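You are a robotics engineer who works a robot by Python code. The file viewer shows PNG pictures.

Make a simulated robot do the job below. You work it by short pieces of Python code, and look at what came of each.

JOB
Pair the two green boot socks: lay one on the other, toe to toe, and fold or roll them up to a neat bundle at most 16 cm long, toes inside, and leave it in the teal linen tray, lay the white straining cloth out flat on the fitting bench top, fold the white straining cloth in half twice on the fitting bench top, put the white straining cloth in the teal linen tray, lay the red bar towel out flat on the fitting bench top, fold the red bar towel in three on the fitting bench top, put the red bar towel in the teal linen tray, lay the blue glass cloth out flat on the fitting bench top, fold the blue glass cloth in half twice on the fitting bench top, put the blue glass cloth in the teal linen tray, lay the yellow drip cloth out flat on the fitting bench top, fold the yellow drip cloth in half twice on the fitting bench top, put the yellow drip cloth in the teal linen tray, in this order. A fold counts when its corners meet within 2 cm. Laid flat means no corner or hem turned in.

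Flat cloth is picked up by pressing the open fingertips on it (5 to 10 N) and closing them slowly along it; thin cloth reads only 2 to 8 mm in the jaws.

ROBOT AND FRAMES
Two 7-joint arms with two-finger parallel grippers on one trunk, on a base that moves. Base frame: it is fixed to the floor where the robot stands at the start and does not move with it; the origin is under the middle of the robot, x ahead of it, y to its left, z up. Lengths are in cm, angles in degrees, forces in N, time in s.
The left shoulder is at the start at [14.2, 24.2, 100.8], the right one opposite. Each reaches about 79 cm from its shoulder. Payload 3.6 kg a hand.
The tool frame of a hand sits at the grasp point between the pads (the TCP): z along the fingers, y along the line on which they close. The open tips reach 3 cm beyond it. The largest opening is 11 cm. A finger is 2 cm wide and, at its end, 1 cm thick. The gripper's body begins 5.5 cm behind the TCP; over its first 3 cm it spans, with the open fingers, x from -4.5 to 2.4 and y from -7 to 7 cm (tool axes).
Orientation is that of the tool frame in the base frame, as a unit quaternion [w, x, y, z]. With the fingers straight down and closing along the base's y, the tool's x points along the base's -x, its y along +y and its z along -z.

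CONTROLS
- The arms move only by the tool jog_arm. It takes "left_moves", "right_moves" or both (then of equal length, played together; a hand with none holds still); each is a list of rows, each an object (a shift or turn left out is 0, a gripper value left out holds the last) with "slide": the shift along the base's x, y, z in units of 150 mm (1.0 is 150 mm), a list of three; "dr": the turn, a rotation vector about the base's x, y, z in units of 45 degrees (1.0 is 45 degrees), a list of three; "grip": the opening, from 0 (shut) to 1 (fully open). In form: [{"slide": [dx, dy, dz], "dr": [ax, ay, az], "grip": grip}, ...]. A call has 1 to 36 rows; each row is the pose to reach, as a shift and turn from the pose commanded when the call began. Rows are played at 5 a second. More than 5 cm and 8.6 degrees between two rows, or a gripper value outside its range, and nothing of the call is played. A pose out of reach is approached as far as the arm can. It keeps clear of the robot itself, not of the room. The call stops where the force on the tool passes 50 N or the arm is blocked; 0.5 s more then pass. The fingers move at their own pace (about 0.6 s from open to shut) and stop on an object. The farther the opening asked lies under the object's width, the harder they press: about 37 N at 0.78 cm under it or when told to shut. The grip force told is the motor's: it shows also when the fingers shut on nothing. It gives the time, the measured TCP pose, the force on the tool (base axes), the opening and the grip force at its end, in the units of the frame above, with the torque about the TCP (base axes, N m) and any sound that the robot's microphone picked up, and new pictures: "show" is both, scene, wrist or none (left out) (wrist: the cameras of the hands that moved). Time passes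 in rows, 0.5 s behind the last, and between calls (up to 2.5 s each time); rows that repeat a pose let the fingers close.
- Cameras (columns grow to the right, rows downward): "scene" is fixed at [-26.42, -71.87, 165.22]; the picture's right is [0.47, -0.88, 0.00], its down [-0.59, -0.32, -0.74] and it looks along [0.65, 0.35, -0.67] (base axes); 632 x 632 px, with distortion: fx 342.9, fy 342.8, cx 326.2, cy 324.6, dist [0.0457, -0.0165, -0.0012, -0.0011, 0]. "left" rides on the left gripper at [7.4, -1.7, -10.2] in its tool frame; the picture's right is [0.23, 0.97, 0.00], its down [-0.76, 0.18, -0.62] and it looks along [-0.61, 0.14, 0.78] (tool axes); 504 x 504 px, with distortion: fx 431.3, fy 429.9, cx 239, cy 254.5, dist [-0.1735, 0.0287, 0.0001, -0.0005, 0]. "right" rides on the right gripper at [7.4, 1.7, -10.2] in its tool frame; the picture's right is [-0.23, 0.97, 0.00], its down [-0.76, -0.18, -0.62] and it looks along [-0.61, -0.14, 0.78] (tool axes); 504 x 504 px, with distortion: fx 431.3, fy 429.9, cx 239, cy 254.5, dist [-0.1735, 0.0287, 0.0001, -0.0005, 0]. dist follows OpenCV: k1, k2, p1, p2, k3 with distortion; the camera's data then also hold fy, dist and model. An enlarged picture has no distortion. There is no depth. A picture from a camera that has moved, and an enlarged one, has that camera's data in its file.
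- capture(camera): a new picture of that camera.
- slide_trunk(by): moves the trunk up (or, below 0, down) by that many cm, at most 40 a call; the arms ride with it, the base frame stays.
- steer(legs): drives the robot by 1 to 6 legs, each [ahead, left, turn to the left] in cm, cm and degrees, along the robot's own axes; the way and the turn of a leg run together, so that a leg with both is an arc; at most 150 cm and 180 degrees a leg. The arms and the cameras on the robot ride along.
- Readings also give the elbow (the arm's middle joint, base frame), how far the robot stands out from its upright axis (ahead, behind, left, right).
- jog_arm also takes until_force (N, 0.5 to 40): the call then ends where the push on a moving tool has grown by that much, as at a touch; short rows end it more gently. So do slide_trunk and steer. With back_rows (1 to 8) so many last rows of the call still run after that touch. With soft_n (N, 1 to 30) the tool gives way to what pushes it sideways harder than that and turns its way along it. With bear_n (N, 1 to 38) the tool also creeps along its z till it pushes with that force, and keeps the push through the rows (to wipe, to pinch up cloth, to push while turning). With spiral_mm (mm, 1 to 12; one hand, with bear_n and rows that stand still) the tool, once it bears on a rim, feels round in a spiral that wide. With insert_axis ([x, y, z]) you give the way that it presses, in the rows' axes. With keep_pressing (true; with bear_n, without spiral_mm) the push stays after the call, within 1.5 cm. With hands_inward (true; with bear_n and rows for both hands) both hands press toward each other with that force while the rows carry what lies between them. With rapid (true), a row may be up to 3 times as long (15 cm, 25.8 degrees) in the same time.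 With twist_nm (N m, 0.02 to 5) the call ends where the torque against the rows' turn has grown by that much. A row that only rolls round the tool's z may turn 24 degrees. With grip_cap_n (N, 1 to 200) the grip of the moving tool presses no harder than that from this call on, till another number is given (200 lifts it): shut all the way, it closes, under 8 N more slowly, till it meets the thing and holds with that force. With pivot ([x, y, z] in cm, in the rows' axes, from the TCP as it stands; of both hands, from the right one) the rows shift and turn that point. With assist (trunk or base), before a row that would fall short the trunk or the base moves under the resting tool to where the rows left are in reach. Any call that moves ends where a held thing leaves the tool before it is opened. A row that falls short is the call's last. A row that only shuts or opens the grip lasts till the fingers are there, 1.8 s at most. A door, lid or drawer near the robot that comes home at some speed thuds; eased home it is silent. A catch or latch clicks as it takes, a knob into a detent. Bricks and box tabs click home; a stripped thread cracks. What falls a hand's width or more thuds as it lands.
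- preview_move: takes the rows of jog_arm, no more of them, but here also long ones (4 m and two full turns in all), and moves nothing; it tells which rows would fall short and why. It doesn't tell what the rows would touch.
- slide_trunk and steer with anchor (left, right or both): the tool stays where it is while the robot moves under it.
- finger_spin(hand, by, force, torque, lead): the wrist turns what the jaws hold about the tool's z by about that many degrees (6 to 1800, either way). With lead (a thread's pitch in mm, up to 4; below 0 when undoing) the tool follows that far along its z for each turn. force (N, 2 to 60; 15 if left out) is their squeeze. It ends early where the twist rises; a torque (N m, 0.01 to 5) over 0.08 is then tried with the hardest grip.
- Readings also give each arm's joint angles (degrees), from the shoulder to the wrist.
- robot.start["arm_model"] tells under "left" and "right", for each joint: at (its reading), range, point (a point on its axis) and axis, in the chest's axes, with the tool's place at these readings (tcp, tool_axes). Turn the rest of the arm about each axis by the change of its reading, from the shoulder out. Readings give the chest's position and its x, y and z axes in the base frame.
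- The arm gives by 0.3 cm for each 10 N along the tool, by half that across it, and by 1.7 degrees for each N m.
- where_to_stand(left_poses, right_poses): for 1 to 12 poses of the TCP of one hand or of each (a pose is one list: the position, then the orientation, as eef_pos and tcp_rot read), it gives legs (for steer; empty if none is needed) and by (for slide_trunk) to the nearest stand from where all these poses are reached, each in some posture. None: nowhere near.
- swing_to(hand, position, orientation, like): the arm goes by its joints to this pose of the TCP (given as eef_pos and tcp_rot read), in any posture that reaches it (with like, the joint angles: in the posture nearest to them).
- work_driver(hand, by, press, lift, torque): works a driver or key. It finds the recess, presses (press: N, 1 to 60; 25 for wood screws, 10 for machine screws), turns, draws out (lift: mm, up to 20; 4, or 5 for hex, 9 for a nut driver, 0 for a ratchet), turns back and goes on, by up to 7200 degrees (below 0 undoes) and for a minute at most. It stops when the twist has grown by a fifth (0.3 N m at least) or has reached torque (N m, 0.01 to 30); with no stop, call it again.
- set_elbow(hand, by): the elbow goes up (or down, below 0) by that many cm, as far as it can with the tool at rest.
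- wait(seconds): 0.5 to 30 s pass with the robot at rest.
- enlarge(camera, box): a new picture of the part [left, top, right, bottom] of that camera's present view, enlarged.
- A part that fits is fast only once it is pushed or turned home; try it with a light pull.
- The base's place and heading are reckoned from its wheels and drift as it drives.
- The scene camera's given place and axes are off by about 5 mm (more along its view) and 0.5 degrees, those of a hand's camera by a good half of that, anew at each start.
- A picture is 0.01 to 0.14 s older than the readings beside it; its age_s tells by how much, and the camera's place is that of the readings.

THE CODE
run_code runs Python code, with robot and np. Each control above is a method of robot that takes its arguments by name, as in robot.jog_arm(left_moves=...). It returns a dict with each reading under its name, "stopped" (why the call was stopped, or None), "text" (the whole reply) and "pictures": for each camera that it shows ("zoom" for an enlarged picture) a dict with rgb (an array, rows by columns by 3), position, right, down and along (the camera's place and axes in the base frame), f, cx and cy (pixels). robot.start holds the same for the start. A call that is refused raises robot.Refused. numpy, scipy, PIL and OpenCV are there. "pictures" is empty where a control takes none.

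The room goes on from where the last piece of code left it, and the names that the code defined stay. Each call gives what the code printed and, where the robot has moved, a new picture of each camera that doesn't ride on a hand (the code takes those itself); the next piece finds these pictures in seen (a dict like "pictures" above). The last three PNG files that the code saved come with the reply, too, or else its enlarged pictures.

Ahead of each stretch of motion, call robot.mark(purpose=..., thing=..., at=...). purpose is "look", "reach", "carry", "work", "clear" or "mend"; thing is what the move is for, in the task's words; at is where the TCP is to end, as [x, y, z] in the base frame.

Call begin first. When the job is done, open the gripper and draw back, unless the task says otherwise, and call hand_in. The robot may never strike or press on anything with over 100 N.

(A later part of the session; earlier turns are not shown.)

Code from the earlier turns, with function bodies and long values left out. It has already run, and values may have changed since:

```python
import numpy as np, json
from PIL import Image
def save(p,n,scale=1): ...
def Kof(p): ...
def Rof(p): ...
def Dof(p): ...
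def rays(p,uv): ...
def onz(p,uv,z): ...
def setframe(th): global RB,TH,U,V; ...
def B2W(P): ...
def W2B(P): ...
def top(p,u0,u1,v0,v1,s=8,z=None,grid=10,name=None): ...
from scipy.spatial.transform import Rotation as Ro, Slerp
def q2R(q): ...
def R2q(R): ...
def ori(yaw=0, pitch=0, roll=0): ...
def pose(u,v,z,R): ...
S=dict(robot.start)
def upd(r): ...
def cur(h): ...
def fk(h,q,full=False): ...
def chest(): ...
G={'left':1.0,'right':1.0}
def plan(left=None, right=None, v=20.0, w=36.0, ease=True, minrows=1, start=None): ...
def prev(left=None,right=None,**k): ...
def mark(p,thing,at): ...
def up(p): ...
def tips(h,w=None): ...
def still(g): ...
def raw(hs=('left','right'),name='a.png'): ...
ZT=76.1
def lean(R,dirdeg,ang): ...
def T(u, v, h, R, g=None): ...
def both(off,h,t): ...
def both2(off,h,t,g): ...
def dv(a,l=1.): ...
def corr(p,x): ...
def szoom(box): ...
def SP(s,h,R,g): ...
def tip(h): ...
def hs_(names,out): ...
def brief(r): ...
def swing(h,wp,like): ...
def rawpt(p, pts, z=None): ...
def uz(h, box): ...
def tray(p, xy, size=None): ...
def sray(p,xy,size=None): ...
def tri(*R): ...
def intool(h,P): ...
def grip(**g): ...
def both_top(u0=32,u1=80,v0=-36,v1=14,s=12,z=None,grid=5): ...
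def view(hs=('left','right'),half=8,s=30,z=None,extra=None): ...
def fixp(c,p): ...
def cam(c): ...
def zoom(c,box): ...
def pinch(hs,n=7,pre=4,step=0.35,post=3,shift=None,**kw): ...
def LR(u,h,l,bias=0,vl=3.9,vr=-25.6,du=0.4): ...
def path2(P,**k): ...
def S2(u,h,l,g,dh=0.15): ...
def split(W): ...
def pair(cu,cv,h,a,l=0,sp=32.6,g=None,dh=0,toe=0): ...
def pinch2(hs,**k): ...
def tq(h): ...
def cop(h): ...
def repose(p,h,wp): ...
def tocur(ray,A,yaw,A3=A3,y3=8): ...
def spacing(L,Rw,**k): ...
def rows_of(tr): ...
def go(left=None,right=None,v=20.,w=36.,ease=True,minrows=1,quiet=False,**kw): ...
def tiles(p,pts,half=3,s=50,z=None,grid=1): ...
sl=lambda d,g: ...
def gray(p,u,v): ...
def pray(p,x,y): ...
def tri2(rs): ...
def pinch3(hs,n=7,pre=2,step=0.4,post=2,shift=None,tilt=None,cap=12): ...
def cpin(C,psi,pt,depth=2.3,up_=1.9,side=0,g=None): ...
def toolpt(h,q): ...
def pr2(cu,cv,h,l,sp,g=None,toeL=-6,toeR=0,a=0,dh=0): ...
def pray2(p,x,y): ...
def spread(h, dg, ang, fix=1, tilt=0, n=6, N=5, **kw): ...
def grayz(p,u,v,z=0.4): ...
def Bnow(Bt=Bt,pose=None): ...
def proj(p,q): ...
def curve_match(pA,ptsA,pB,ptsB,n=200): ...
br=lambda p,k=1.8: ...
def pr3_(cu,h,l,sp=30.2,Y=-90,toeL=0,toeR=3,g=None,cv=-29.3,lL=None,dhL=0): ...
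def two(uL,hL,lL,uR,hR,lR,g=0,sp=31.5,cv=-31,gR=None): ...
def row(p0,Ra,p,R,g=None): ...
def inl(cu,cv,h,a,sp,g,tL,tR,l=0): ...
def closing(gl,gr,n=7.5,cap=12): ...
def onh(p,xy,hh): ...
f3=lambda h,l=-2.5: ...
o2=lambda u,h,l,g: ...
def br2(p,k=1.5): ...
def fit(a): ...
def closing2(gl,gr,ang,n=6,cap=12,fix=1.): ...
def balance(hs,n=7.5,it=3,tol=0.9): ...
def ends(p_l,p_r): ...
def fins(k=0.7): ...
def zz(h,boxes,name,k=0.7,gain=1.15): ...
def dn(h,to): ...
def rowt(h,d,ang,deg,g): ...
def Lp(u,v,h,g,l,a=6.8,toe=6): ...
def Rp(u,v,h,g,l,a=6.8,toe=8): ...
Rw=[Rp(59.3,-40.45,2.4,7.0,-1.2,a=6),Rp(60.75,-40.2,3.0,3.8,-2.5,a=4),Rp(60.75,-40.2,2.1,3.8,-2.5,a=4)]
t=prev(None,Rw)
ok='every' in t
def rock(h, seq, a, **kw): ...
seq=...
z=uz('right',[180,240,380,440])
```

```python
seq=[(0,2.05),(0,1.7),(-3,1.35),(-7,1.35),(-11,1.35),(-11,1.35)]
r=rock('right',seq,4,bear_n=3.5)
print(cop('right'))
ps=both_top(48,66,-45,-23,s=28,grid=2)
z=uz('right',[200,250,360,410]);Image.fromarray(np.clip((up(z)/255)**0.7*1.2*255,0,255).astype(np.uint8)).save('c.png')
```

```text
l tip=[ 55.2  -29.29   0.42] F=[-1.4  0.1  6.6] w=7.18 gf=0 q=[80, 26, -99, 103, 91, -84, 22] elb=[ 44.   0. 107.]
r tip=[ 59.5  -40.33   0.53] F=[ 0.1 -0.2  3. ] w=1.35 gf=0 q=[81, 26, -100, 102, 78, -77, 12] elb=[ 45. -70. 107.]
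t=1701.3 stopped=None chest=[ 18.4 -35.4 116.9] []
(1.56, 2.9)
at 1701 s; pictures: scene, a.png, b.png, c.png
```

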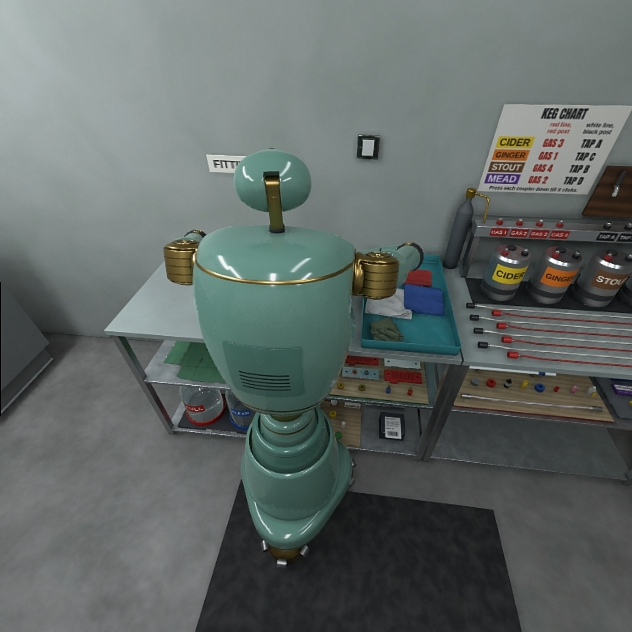

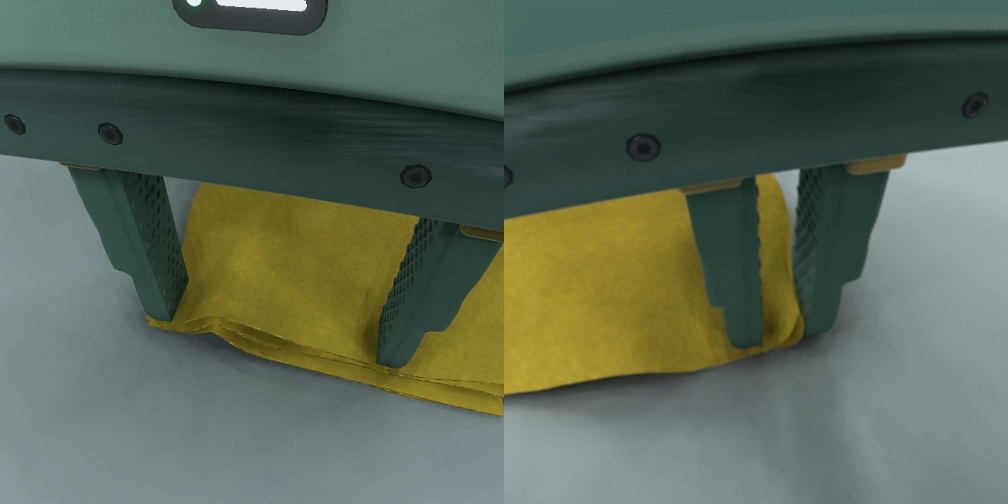

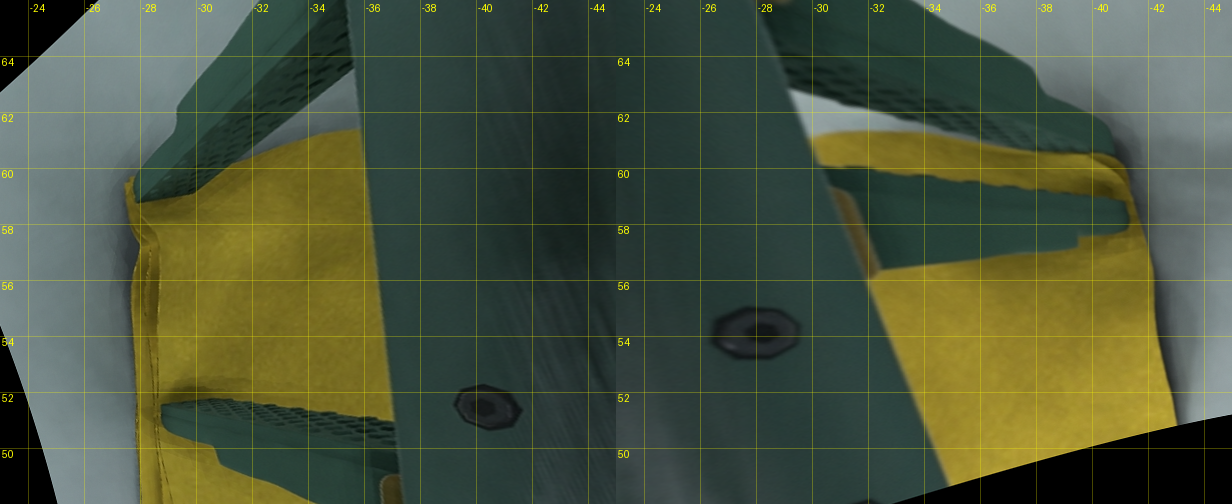

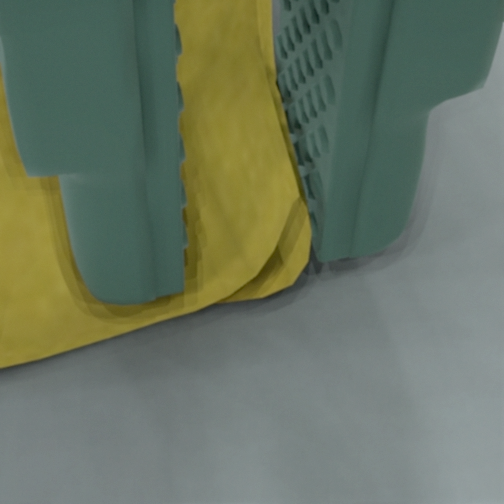

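```python
seq=[(-4,1.35),(-8,1.02),(-12,1.02),(-12,0.7),(-12,0.38),(-12,0.38),(-12,0.38)]
r=rock('right',seq,4,bear_n=3,grip_cap_n=12)
z=uz('right',[200,250,360,410])
g=G['left']
r=upd(robot.jog_arm(left_moves=[sl([0,0,0.8],g),sl([0.8,0,1.8],g),sl([2.2,0,2.9],6.2/11),sl([3.4,0,3.2],5.2/11),sl([3.9,0,3.2],4.6/11),sl([3.9,0,3.2],4.6/11)]));G['left']=4.6/11;brief(r)
ps=both_top(48,66,-45,-23,s=28,grid=2)
z2=uz('left',[160,220,400,460])
Image.fromarray(np.clip((np.hstack([up(z2),up(z)])/255)**0.7*1.2*255,0,255).astype(np.uint8)).save('c.png')
```

```text
l tip=[ 55.21 -29.29   0.41] F=[-0.3 -0.7  6. ] w=7.18 gf=0 q=[80, 26, -99, 103, 91, -84, 22] elb=[ 44.   0. 107.]
r tip=[ 59.11 -40.4    0.23] F=[-0.2  0.3  1.5] w=0.43 gf=4 q=[82, 24, -99, 93, 96, -79, 2] elb=[ 45. -69. 107.]
t=1703.0 stopped=None chest=[ 18.4 -35.4 116.9] ['left_mean force: [-0.94, -0.32, 7.08]', 'right_mean force: [0.04, 0.22, 2.95]']
l tip=[ 59.23 -28.99   3.33] F=[-0.1  0.7  1.1] w=5.42 gf=0 q=[84, 25, -96, 97, 98, -86, 16] elb=[ 45.  -1. 109.]
r tip=[ 59.12 -40.35   0.23] F=[ 0.2 -0.8  2.1] w=0.43 gf=4 q=[82, 24, -99, 93, 96, -80, 2] elb=[ 45. -69. 107.]
t=1704.7 stopped=None chest=[ 18.4 -35.4 116.9] []
at 1705 s; pictures: scene, a.png, b.png, c.png
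```

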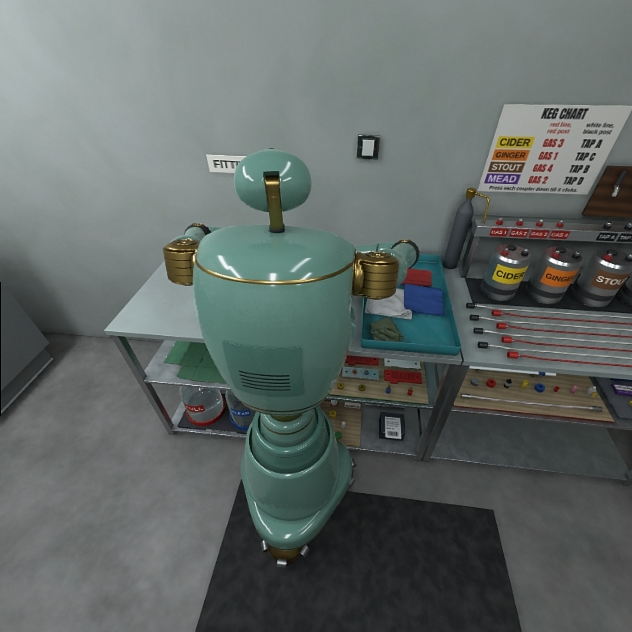

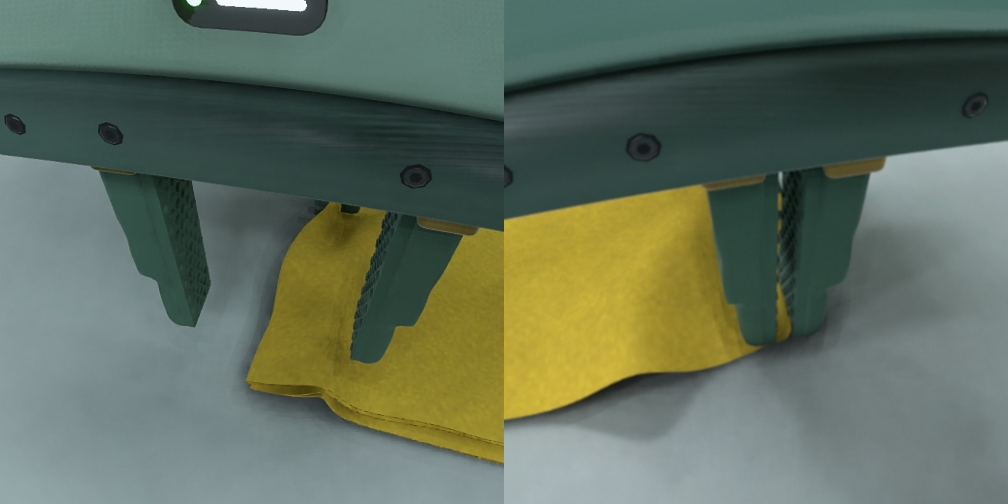

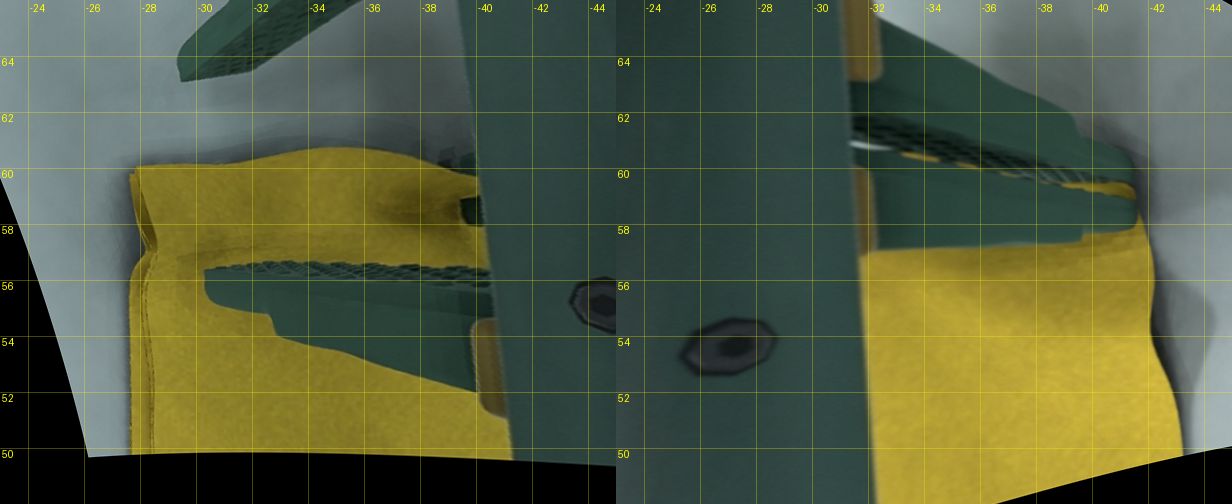

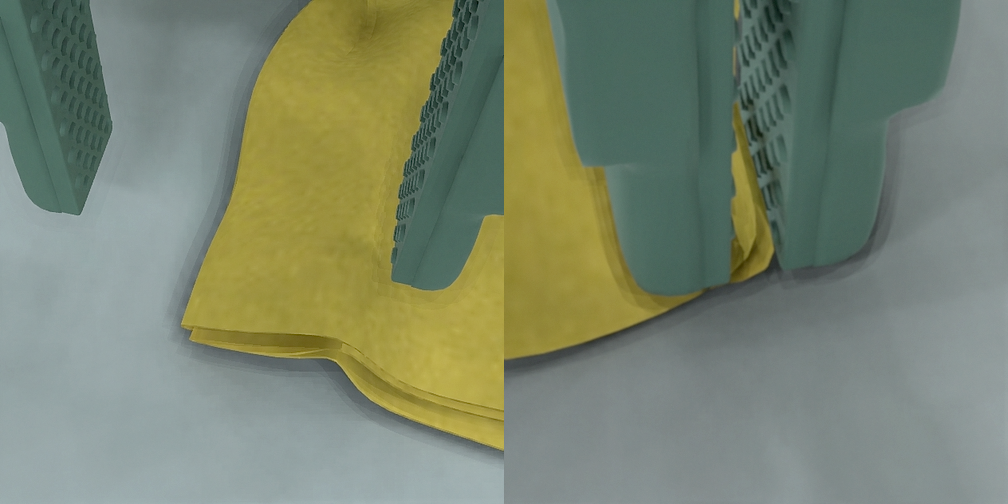

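```python
def rel(h,poses,**kw):
    p0,R0=cur(h);rows=[]
    for p,R,g in poses:
        rows.append({'slide':[float(x) for x in (B2W(p)-p0)/15],'dr':[float(x) for x in np.degrees((R*R0.inv()).as_rotvec())/45],'grip':float(g)})
    return rows
P=[Lp(59.4,-29.1,3.0,4.8,-1,a=5),Lp(59.55,-29.2,2.6,4.2,-3,a=3),Lp(59.6,-29.3,2.2,3.7,-5,a=2),Lp(59.6,-29.3,1.8,3.3,-5.5,a=2),Lp(59.6,-29.3,1.5,3.3,-5.5,a=2),Lp(59.6,-29.3,1.5,3.3,-5.5,a=2)]
rows=rel('left',P);print(np.round([np.array(q['slide'])*15 for q in rows],2),np.round([np.array(q['dr'])*45 for q in rows],1))
mark('reach','yellow drip cloth',[58.4,-29.3,ZT+3.3])
r=upd(robot.jog_arm(left_moves=rows));G['left']=3.3/11;brief(r)
ps=both_top(48,66,-45,-23,s=28,grid=2)
```

```text
[[ 0.29 -0.03 -0.33]
 [ 0.57 -0.02 -0.73]
 [ 0.76 -0.05 -1.14]
 [ 0.78 -0.04 -1.54]
 [ 0.78 -0.04 -1.84]
 [ 0.78 -0.04 -1.84]] [[-0.2  1.5 -2.1]
 [-1.   3.3 -4.1]
 [-1.9  5.1 -5.1]
 [-2.1  5.5 -5.1]
 [-2.1  5.5 -5.1]
 [-2.1  5.5 -5.1]]
l tip=[ 59.53 -29.39   1.48] F=[-0.4 -0.2  0.4] w=3.30 gf=0 q=[82, 22, -95, 88, 105, -88, 4] elb=[ 45.  -2. 107.]
r tip=[ 59.12 -40.34   0.23] F=[-0.8 -0.9  3.1] w=0.43 gf=4 q=[82, 24, -99, 93, 96, -80, 2] elb=[ 45. -69. 107.]
t=1706.3 stopped=None chest=[ 18.4 -35.4 116.9] []
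at 1706 s; pictures: scene, t2.png, a.png, b.png
```

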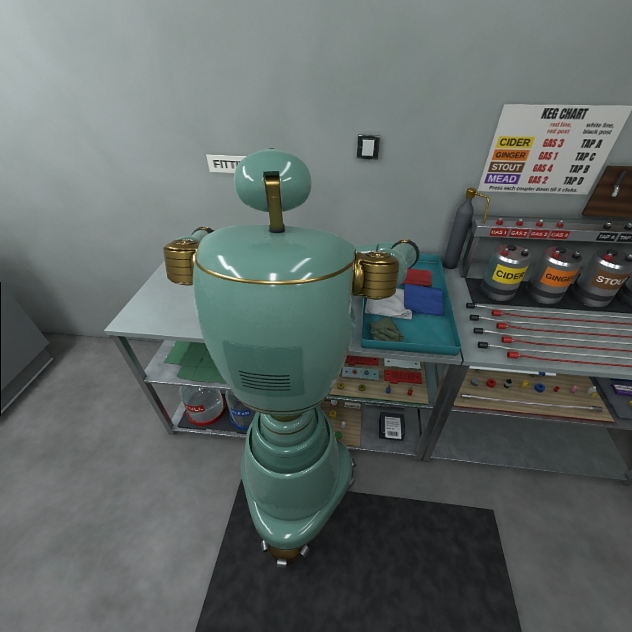

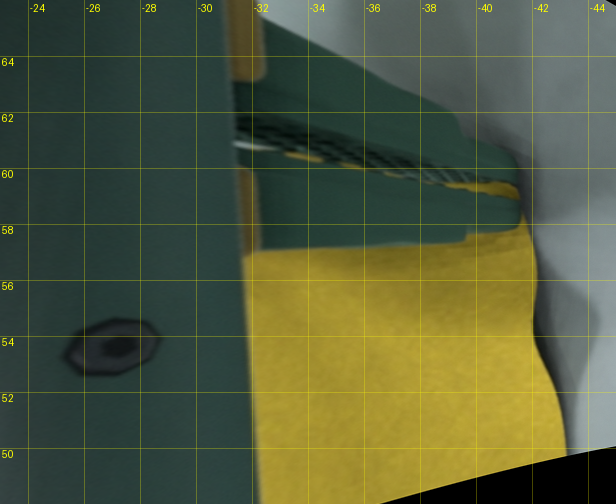

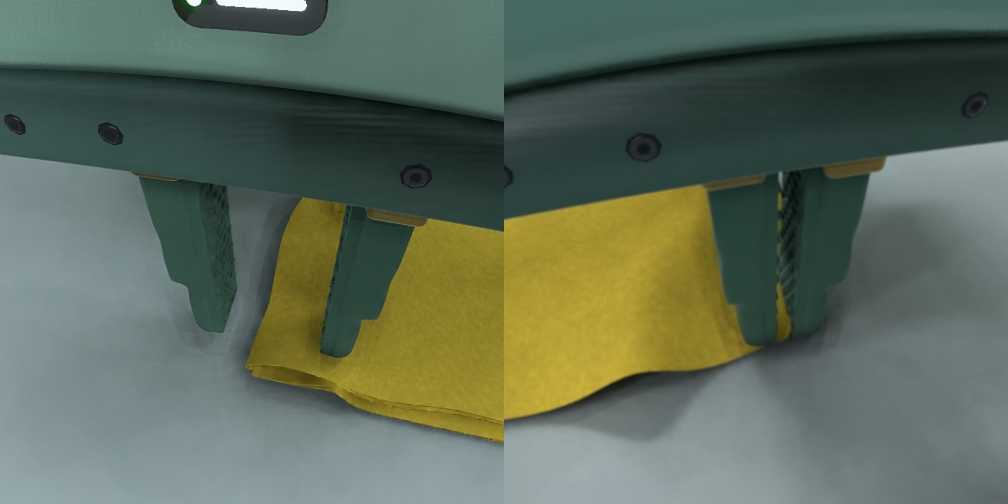

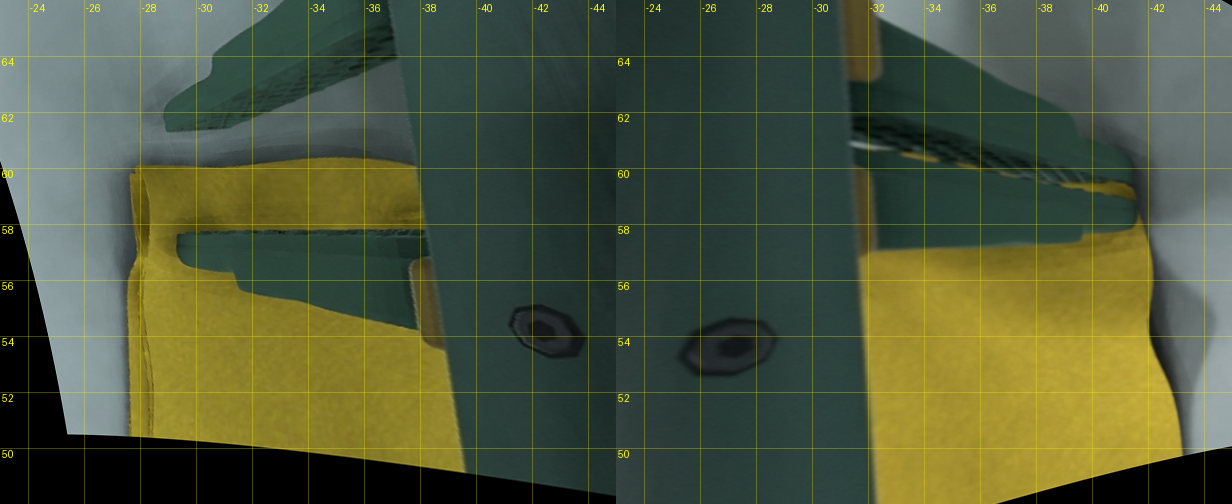

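```python
g=G['left']
d=np.array([59.55,-29.25,0.3])-tip('left')
r=upd(robot.jog_arm(left_moves=[sl(d*[1,1,0.4],g),sl(d*[1,1,0.75],g)]+[sl(d,g)]*3,bear_n=4));brief(r)
print(cop('left'))
ps=both_top(48,66,-45,-23,s=28,grid=2)
z2=uz('left',[190,270,370,450])
Image.fromarray(np.clip((up(z2)/255)**0.7*1.2*255,0,255).astype(np.uint8)).save('c.png')
```

```text
l tip=[ 59.52 -29.38   0.2 ] F=[-0.9 -0.2  3.2] w=3.32 gf=1 q=[81, 21, -95, 86, 104, -87, 3] elb=[ 45.  -3. 106.]
r tip=[ 59.05 -40.32   0.16] F=[-1.4 -0.4  3.7] w=0.43 gf=4 q=[82, 24, -99, 93, 96, -80, 2] elb=[ 45. -69. 107.]
t=1707.7 stopped=None chest=[ 18.4 -35.4 116.9] ['left_mean force: [-1.08, -0.92, 7.63]', 'right_mean force: [-0.1, -0.17, 3.13]']
(-1.78, 3.1)
at 1708 s; pictures: scene, a.png, b.png, c.png
```

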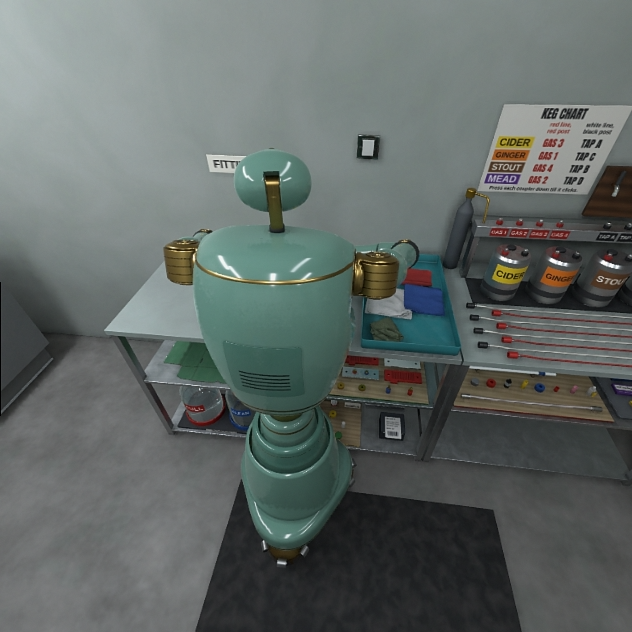

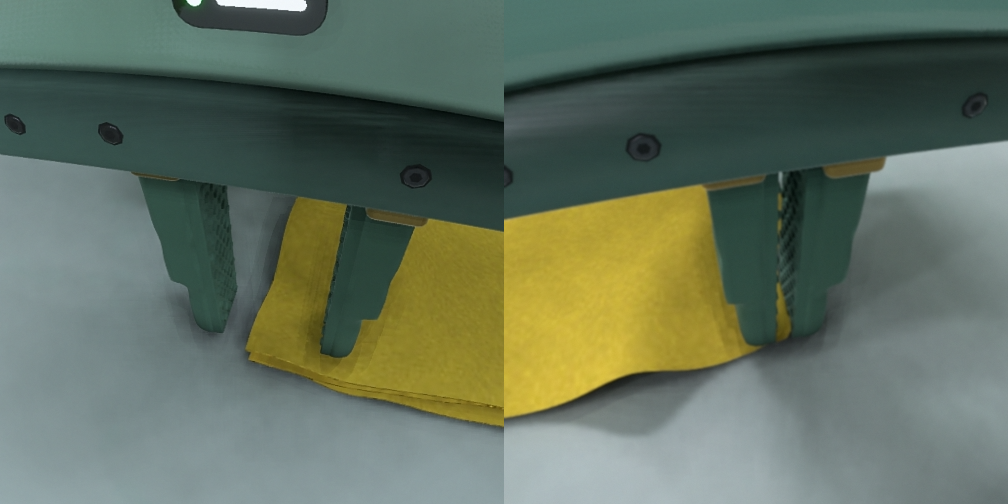

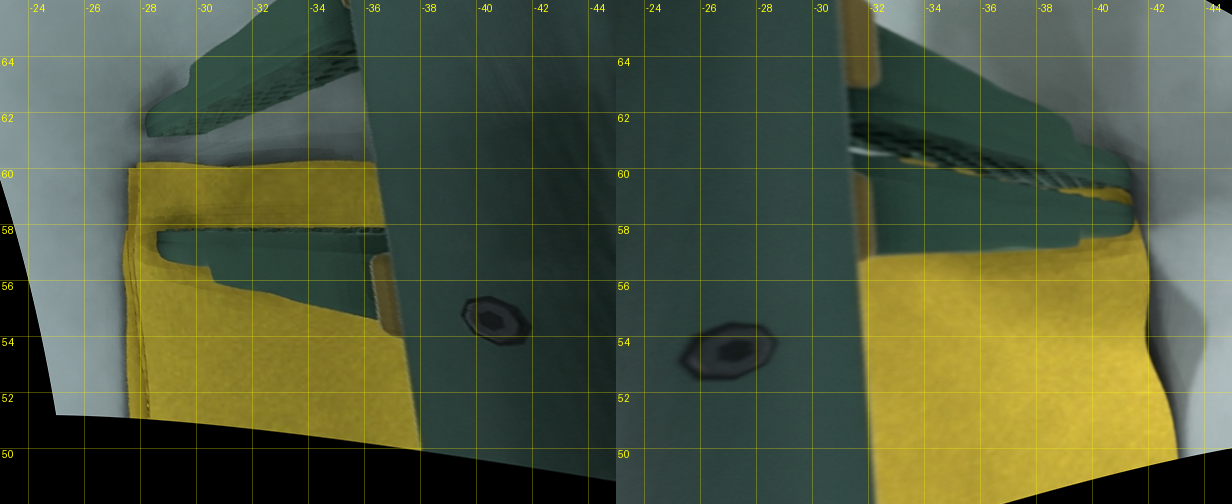

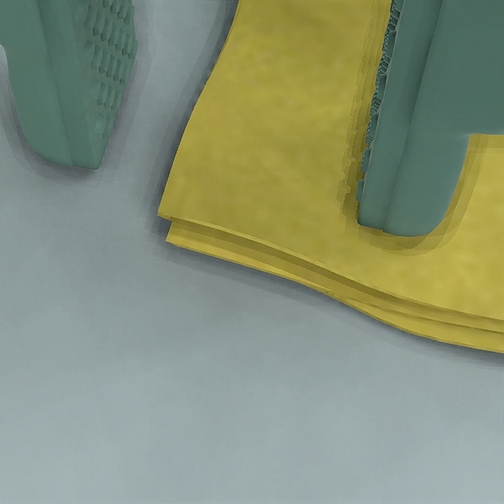

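```python
seq=[(-0.7,2.95),(-1.5,2.6),(-2.5,2.2),(-2.5,2.2),(-2.5,2.2),(1,2.2),(5,2.2),(9,1.88),(13,1.88),(18,1.88),(23,1.88),(28,1.88),(30,1.88),(30,1.88)]
r=rock('left',seq,2,bear_n=3.5)
print(cop('left'))
ps=both_top(48,66,-45,-23,s=28,grid=2)
z2=uz('left',[190,270,350,430])
Image.fromarray(np.clip((up(z2)/255)**0.7*1.2*255,0,255).astype(np.uint8)).save('c.png')
```

```text
l tip=[ 59.07 -29.37   1.05] F=[ 2.2 -0.   8.4] w=2.11 gf=0 q=[77, 27, -100, 111, 61, -88, 31] elb=[ 43.   1. 105.]
r tip=[ 59.05 -40.31   0.16] F=[-0.1  0.8  2.6] w=0.43 gf=4 q=[82, 24, -99, 93, 96, -79, 2] elb=[ 45. -69. 107.]
t=1710.7 stopped=None chest=[ 18.4 -35.4 117. ] []
(-2.59, 6.6)
at 1711 s; pictures: scene, a.png, b.png, c.png
```

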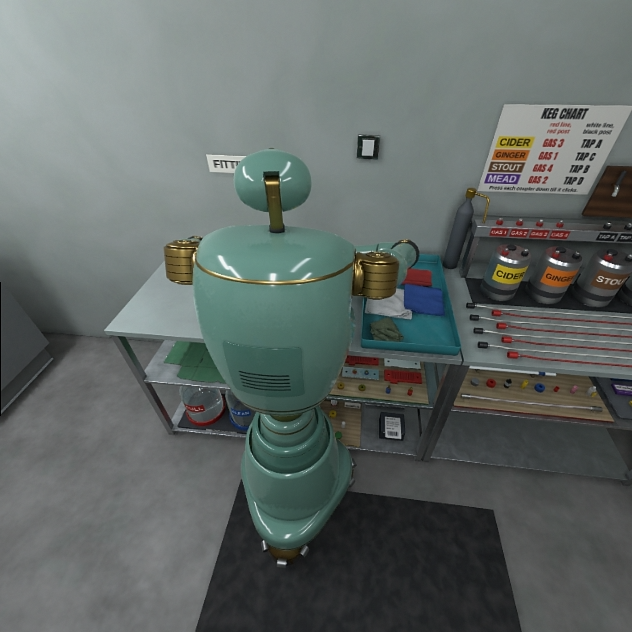

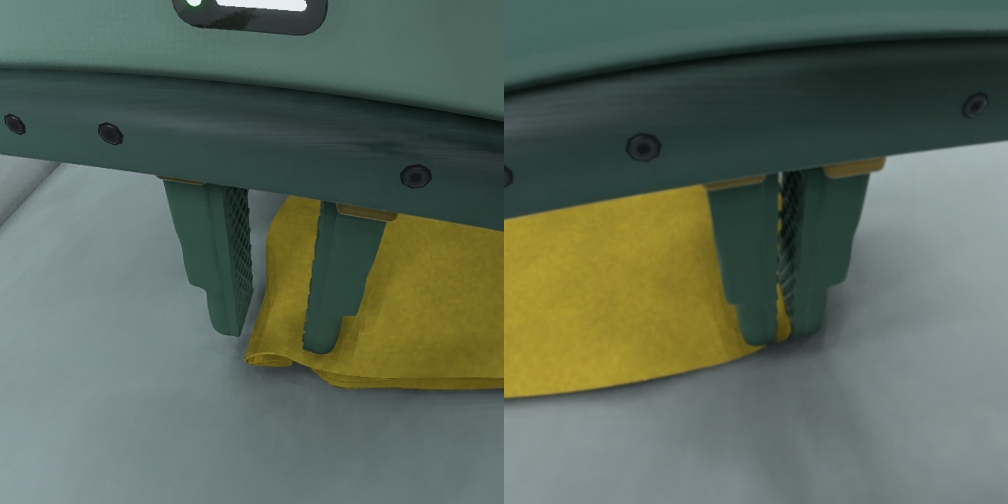

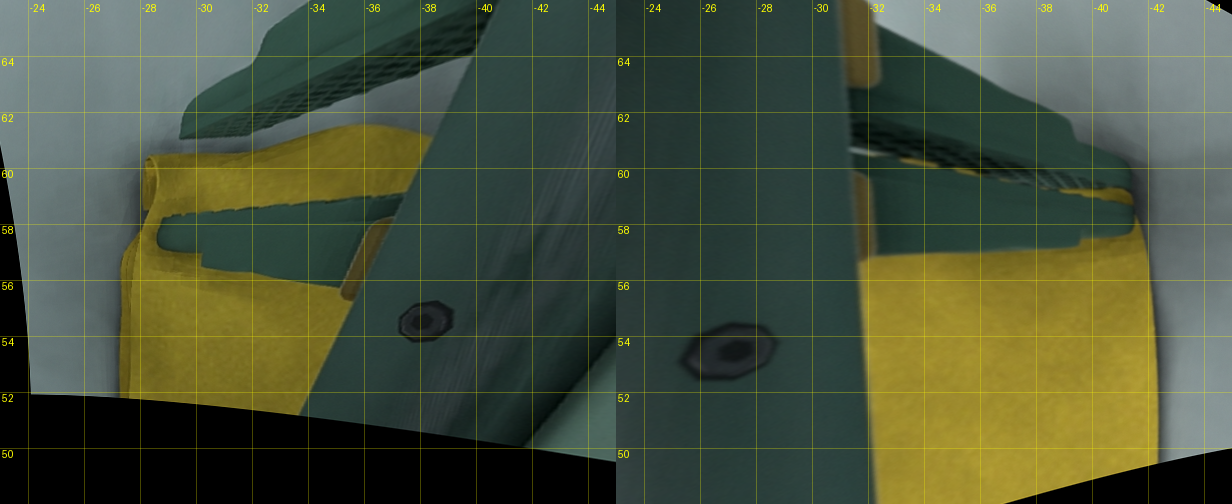

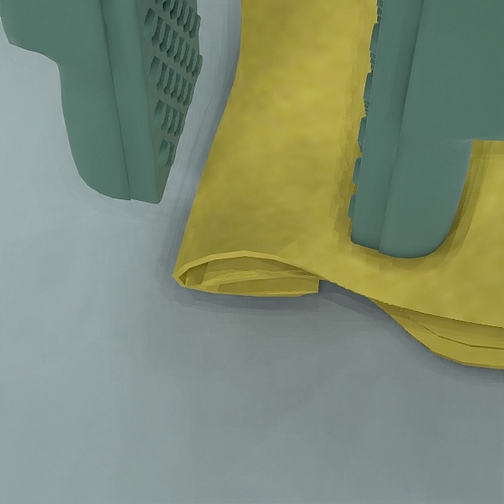

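```python
z2=uz('left',[230,320,340,430])
Image.fromarray(np.clip((up(z2)/255)**0.6*1.25*255,0,255).astype(np.uint8)).resize((800,800),Image.LANCZOS).save('c.png')
for vv,tl,tr in((-33.5,25,8),(-33.5,32,8),(-34.3,32,14),(-34.3,25,20),(-34.3,35,8),(-35,35,16),(-33,20,16),(-33,15,20)):
    Lw=[Lp(59.3,-29.4,3.5,3.5,12,a=2,toe=8),Lp(59.6,(vv-29.4)/2,4,4,3,a=2,toe=tl*0.8),Lp(59.6,vv,3.5,4,0,a=2,toe=tl),Lp(59.6,vv,1.2,4,0,a=2,toe=tl)]
    Rw=[Rp(59.05,-40.3,0.5,None,0,a=4,toe=(8+tr)/2)]+[Rp(59.05,-40.3,0.8,None,0,a=4,toe=tr)]*3
    import io,contextlib
    with contextlib.redirect_stdout(io.StringIO()): t=prev(Lw,Rw)
    print(vv,tl,tr,t[:200])
```

```text
-33.5 25 8 every row is in reach
-33.5 32 8 every row is in reach
-34.3 32 14 every row is in reach
-34.3 25 20 every row is in reach
-34.3 35 8 every row is in reach
-35 35 16 every row is in reach
-33 20 16 every row is in reach
-33 15 20 every row is in reach
at 1711 s; pictures: scene, c.png
```

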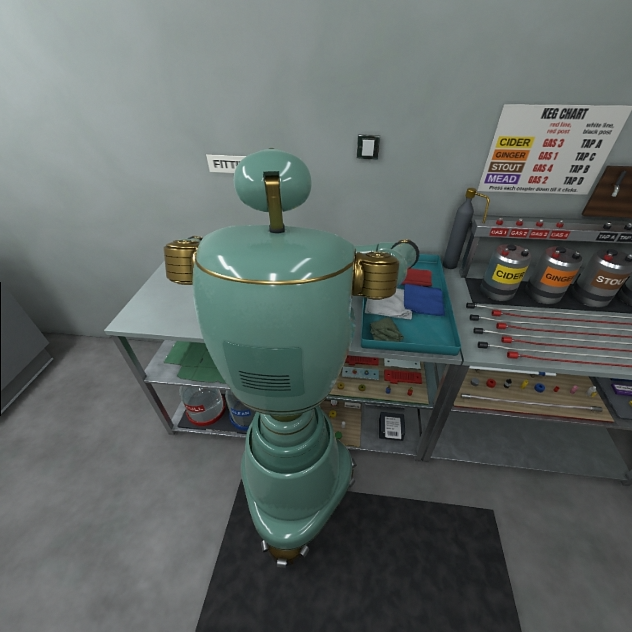

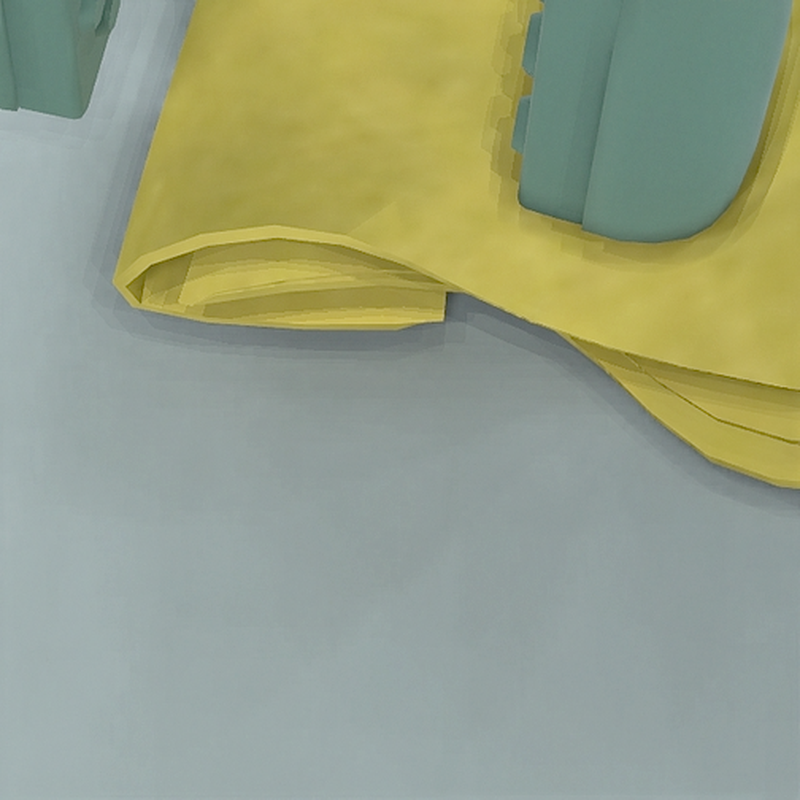

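```python
def lin(h,way,n):
    # way: list of T() poses; n rows for each stretch
    from scipy.spatial.transform import Slerp
    p,R=cur(h);p=W2B(p);g=G[h];out=[]
    for (p1,R1,g1),k in zip(way,n):
        g1=g if g1 is None else g1;sl_=Slerp([0,1],Ro.concatenate([R,R1]));t0=p+W2B(R.apply([0,0,3.]));t1=p1+W2B(R1.apply([0,0,3.]))
        for i in range(1,k+1):
            f=i/k;Ri=sl_(f);out.append((t0+(t1-t0)*f-W2B(Ri.apply([0,0,3.])),Ri,g+(g1-g)*f))
        p,R,g=p1,R1,g1
    return out
G['left']=2.1/11
Lw=[Lp(59.1,-29.5,2.6,3.2,14,a=2,toe=7),Lp(59.9,-32,3.6,3.2,4,a=2,toe=13),Lp(60.0,-34.0,2.9,3.2,0,a=2,toe=17)]
Rw=[Rp(59.05,-40.3,0.4,None,0,a=4,toe=10),Rp(59.05,-40.3,0.55,None,0,a=4,toe=15),Rp(59.05,-40.3,0.6,None,0,a=4,toe=18)]
mv={'left_moves':rel('left',lin('left',Lw,[2,2,2])),'right_moves':rel('right',lin('right',Rw,[2,2,2]))}
t=robot.preview_move(**mv)['text'];print(t,G)
if 'every' in t:
    mark('mend','yellow drip cloth',[60,-33.1,ZT+5.8])
    r=upd(robot.jog_arm(**mv));G['left']=3.2/11;brief(r)
ps=both_top(48,66,-45,-23,s=28,grid=2)
```

```text
every row is in reach {'left': 0.19090909090909092, 'right': 0.034545454545454546}
l tip=[ 59.7  -34.04   2.55] F=[0.4 0.1 0.4] w=3.20 gf=0 q=[79, 22, -91, 92, 96, -77, 3] elb=[ 44.  -2. 106.]
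r tip=[ 58.94 -40.35   0.53] F=[ 0.8 -0.2  0.9] w=0.43 gf=4 q=[78, 29, -94, 94, 97, -72, -8] elb=[ 44. -72. 106.]
t=1712.5 stopped=None chest=[ 18.4 -35.4 116.9] []
at 1713 s; pictures: scene, t2.png, a.png, b.png
```

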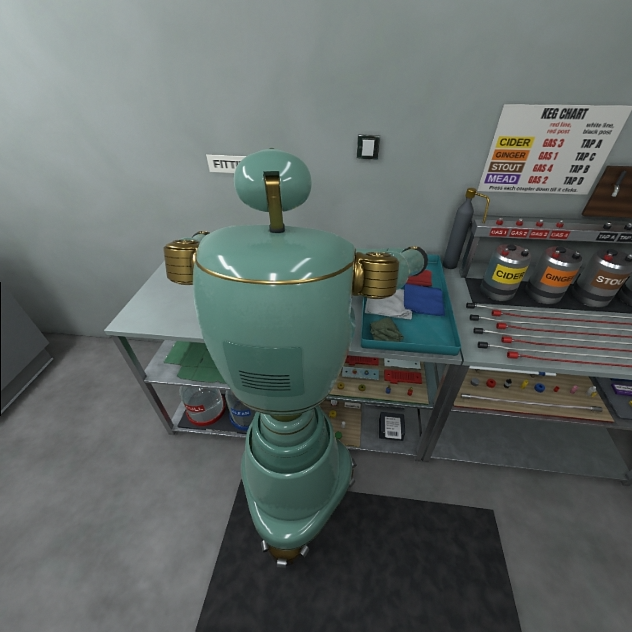

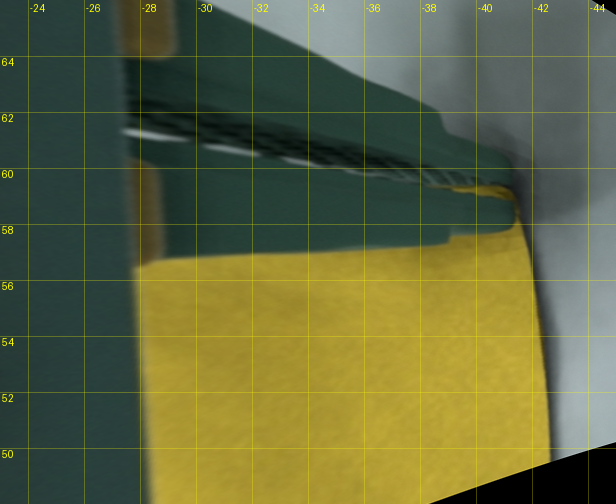

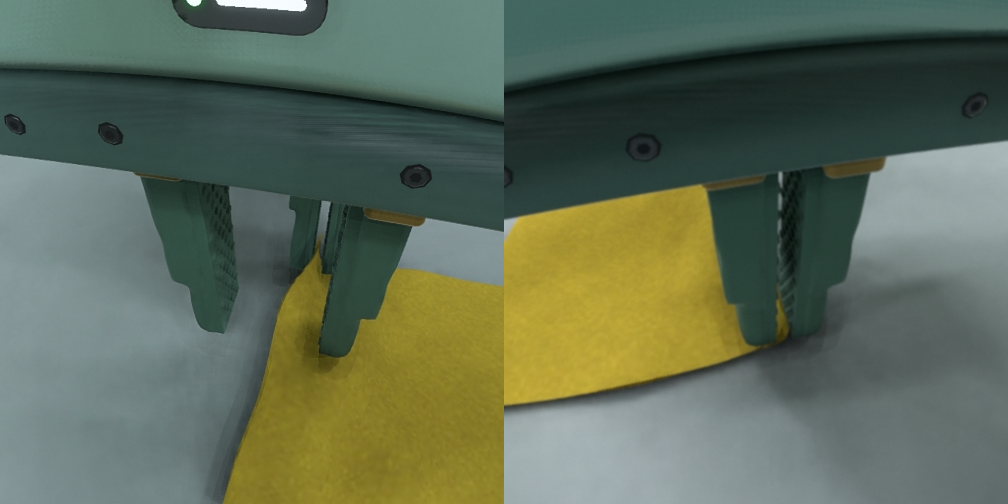

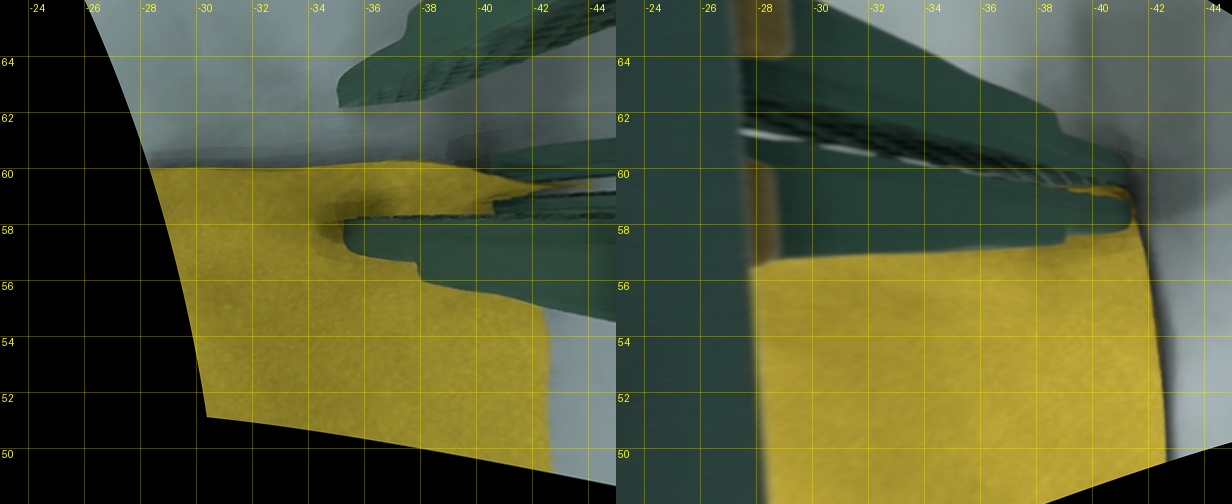

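```python
Lw=[Lp(60.6,-32.5,4.2,3.6,-32,a=2,toe=12)]
rows=rel('left',lin('left',Lw,[5]));t=robot.preview_move(left_moves=rows)['text'];print(t)
if 'every' in t:
    mark('look','yellow drip cloth',[62.2,-31.9,ZT+6.7])
    r=upd(robot.jog_arm(left_moves=rows));G['left']=3.6/11;brief(r)
ps=both_top(48,66,-45,-23,s=28,grid=2)
z2=uz('left',[200,190,504,494])
Image.fromarray(np.clip((up(z2)/255)**0.7*1.2*255,0,255).astype(np.uint8)).resize((900,900),Image.LANCZOS).save('c.png');print(W2B(ps['left']['position']))
```

```text
every row is in reach
l tip=[ 60.7  -32.55   4.22] F=[-0.  -0.5 -0.2] w=3.62 gf=0 q=[81, 5, -89, 47, 143, -112, -9] elb=[ 46. -11. 107.]
r tip=[ 59.01 -40.27   0.57] F=[-0.5 -0.2 -0.9] w=0.43 gf=4 q=[78, 29, -94, 95, 96, -72, -8] elb=[ 44. -72. 106.]
t=1714.5 stopped=None chest=[ 18.6 -35.4 116.8] []
[ 65.38 -22.37  90.51]
at 1714 s; pictures: scene, a.png, b.png, c.png
```

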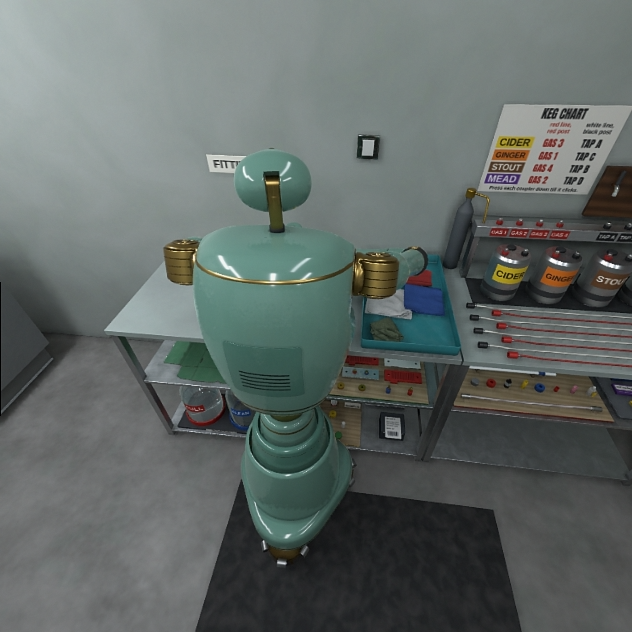

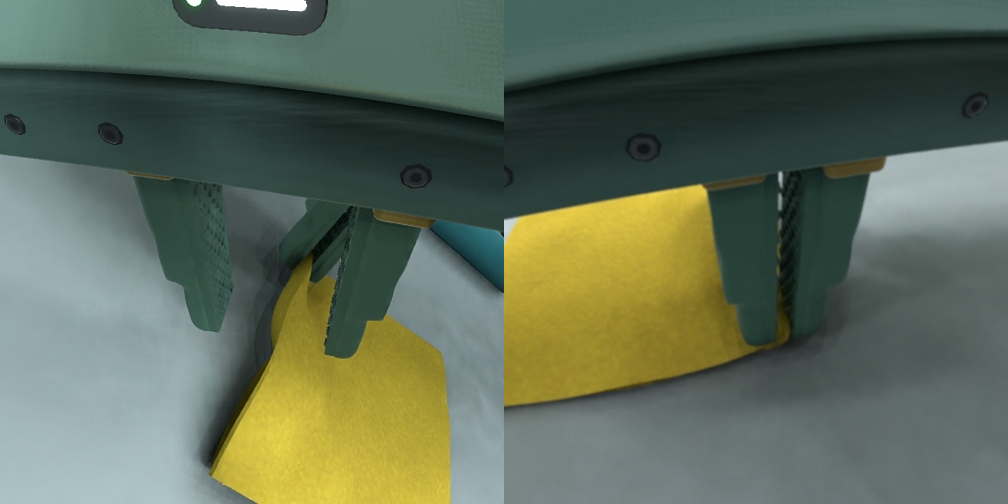

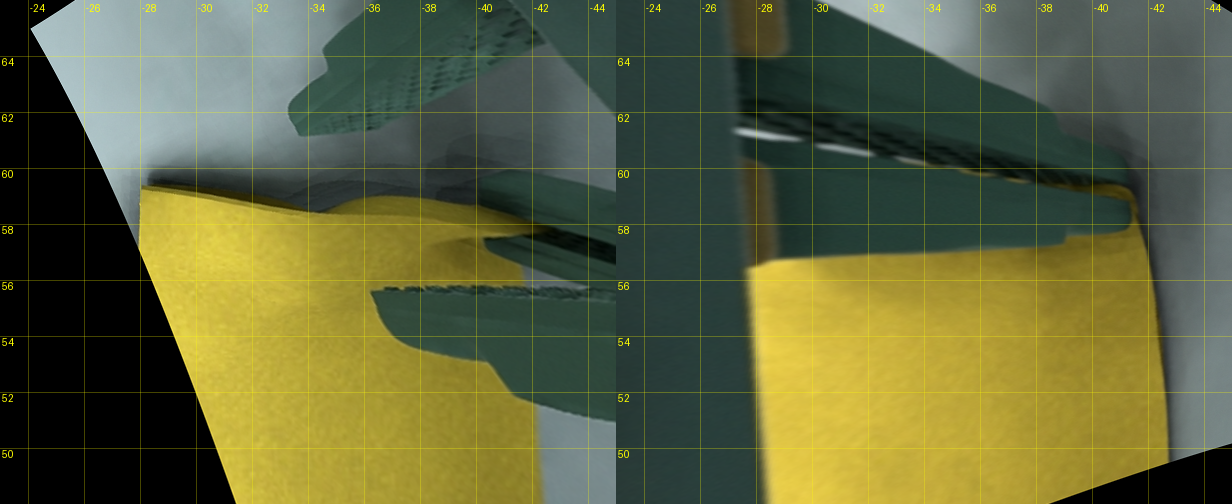

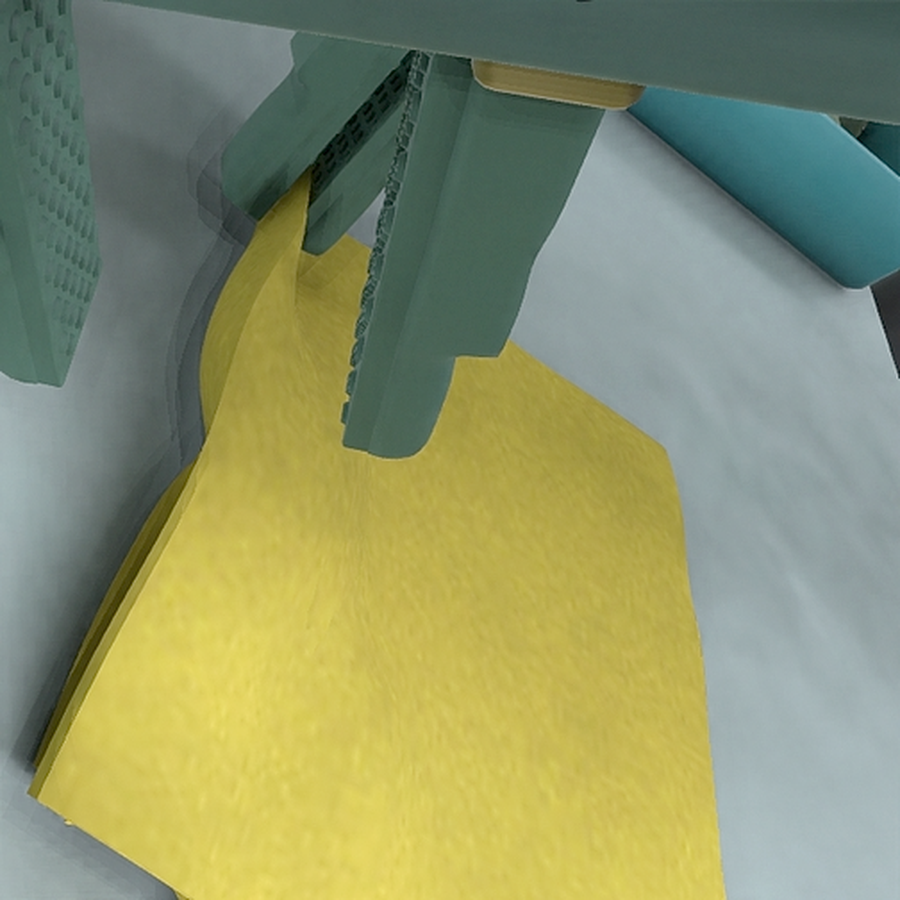

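```python
Lw=[Lp(57,-29,8,5,-10,a=2,toe=9),Lp(52.5,-27,11,8,0,a=2,toe=6)]
t=prev(Lw,None)
if 'every' in t:
    mark('look','yellow drip cloth',[52.5,-26.7,ZT+14])
    r=go(Lw,None,v=14)
ps=both_top(42,66,-47,-23,s=24,grid=2)
```

```text
6 rows: every row is in reach
l tip=[ 52.57 -26.9   11.14] F=[-0.6  1.   0.3] w=8.01 gf=0 q=[92, 34, -94, 120, 106, -95, 27] elb=[ 44.   4. 113.]
r tip=[ 59.02 -40.23   0.54] F=[-0.3 -0.1 -0.3] w=0.43 gf=4 q=[78, 29, -94, 95, 96, -72, -8] elb=[ 44. -72. 106.]
t=1716.4 stopped=None chest=[ 18.6 -35.4 117. ] []
at 1716 s; pictures: scene, t2.png, a.png, b.png
```

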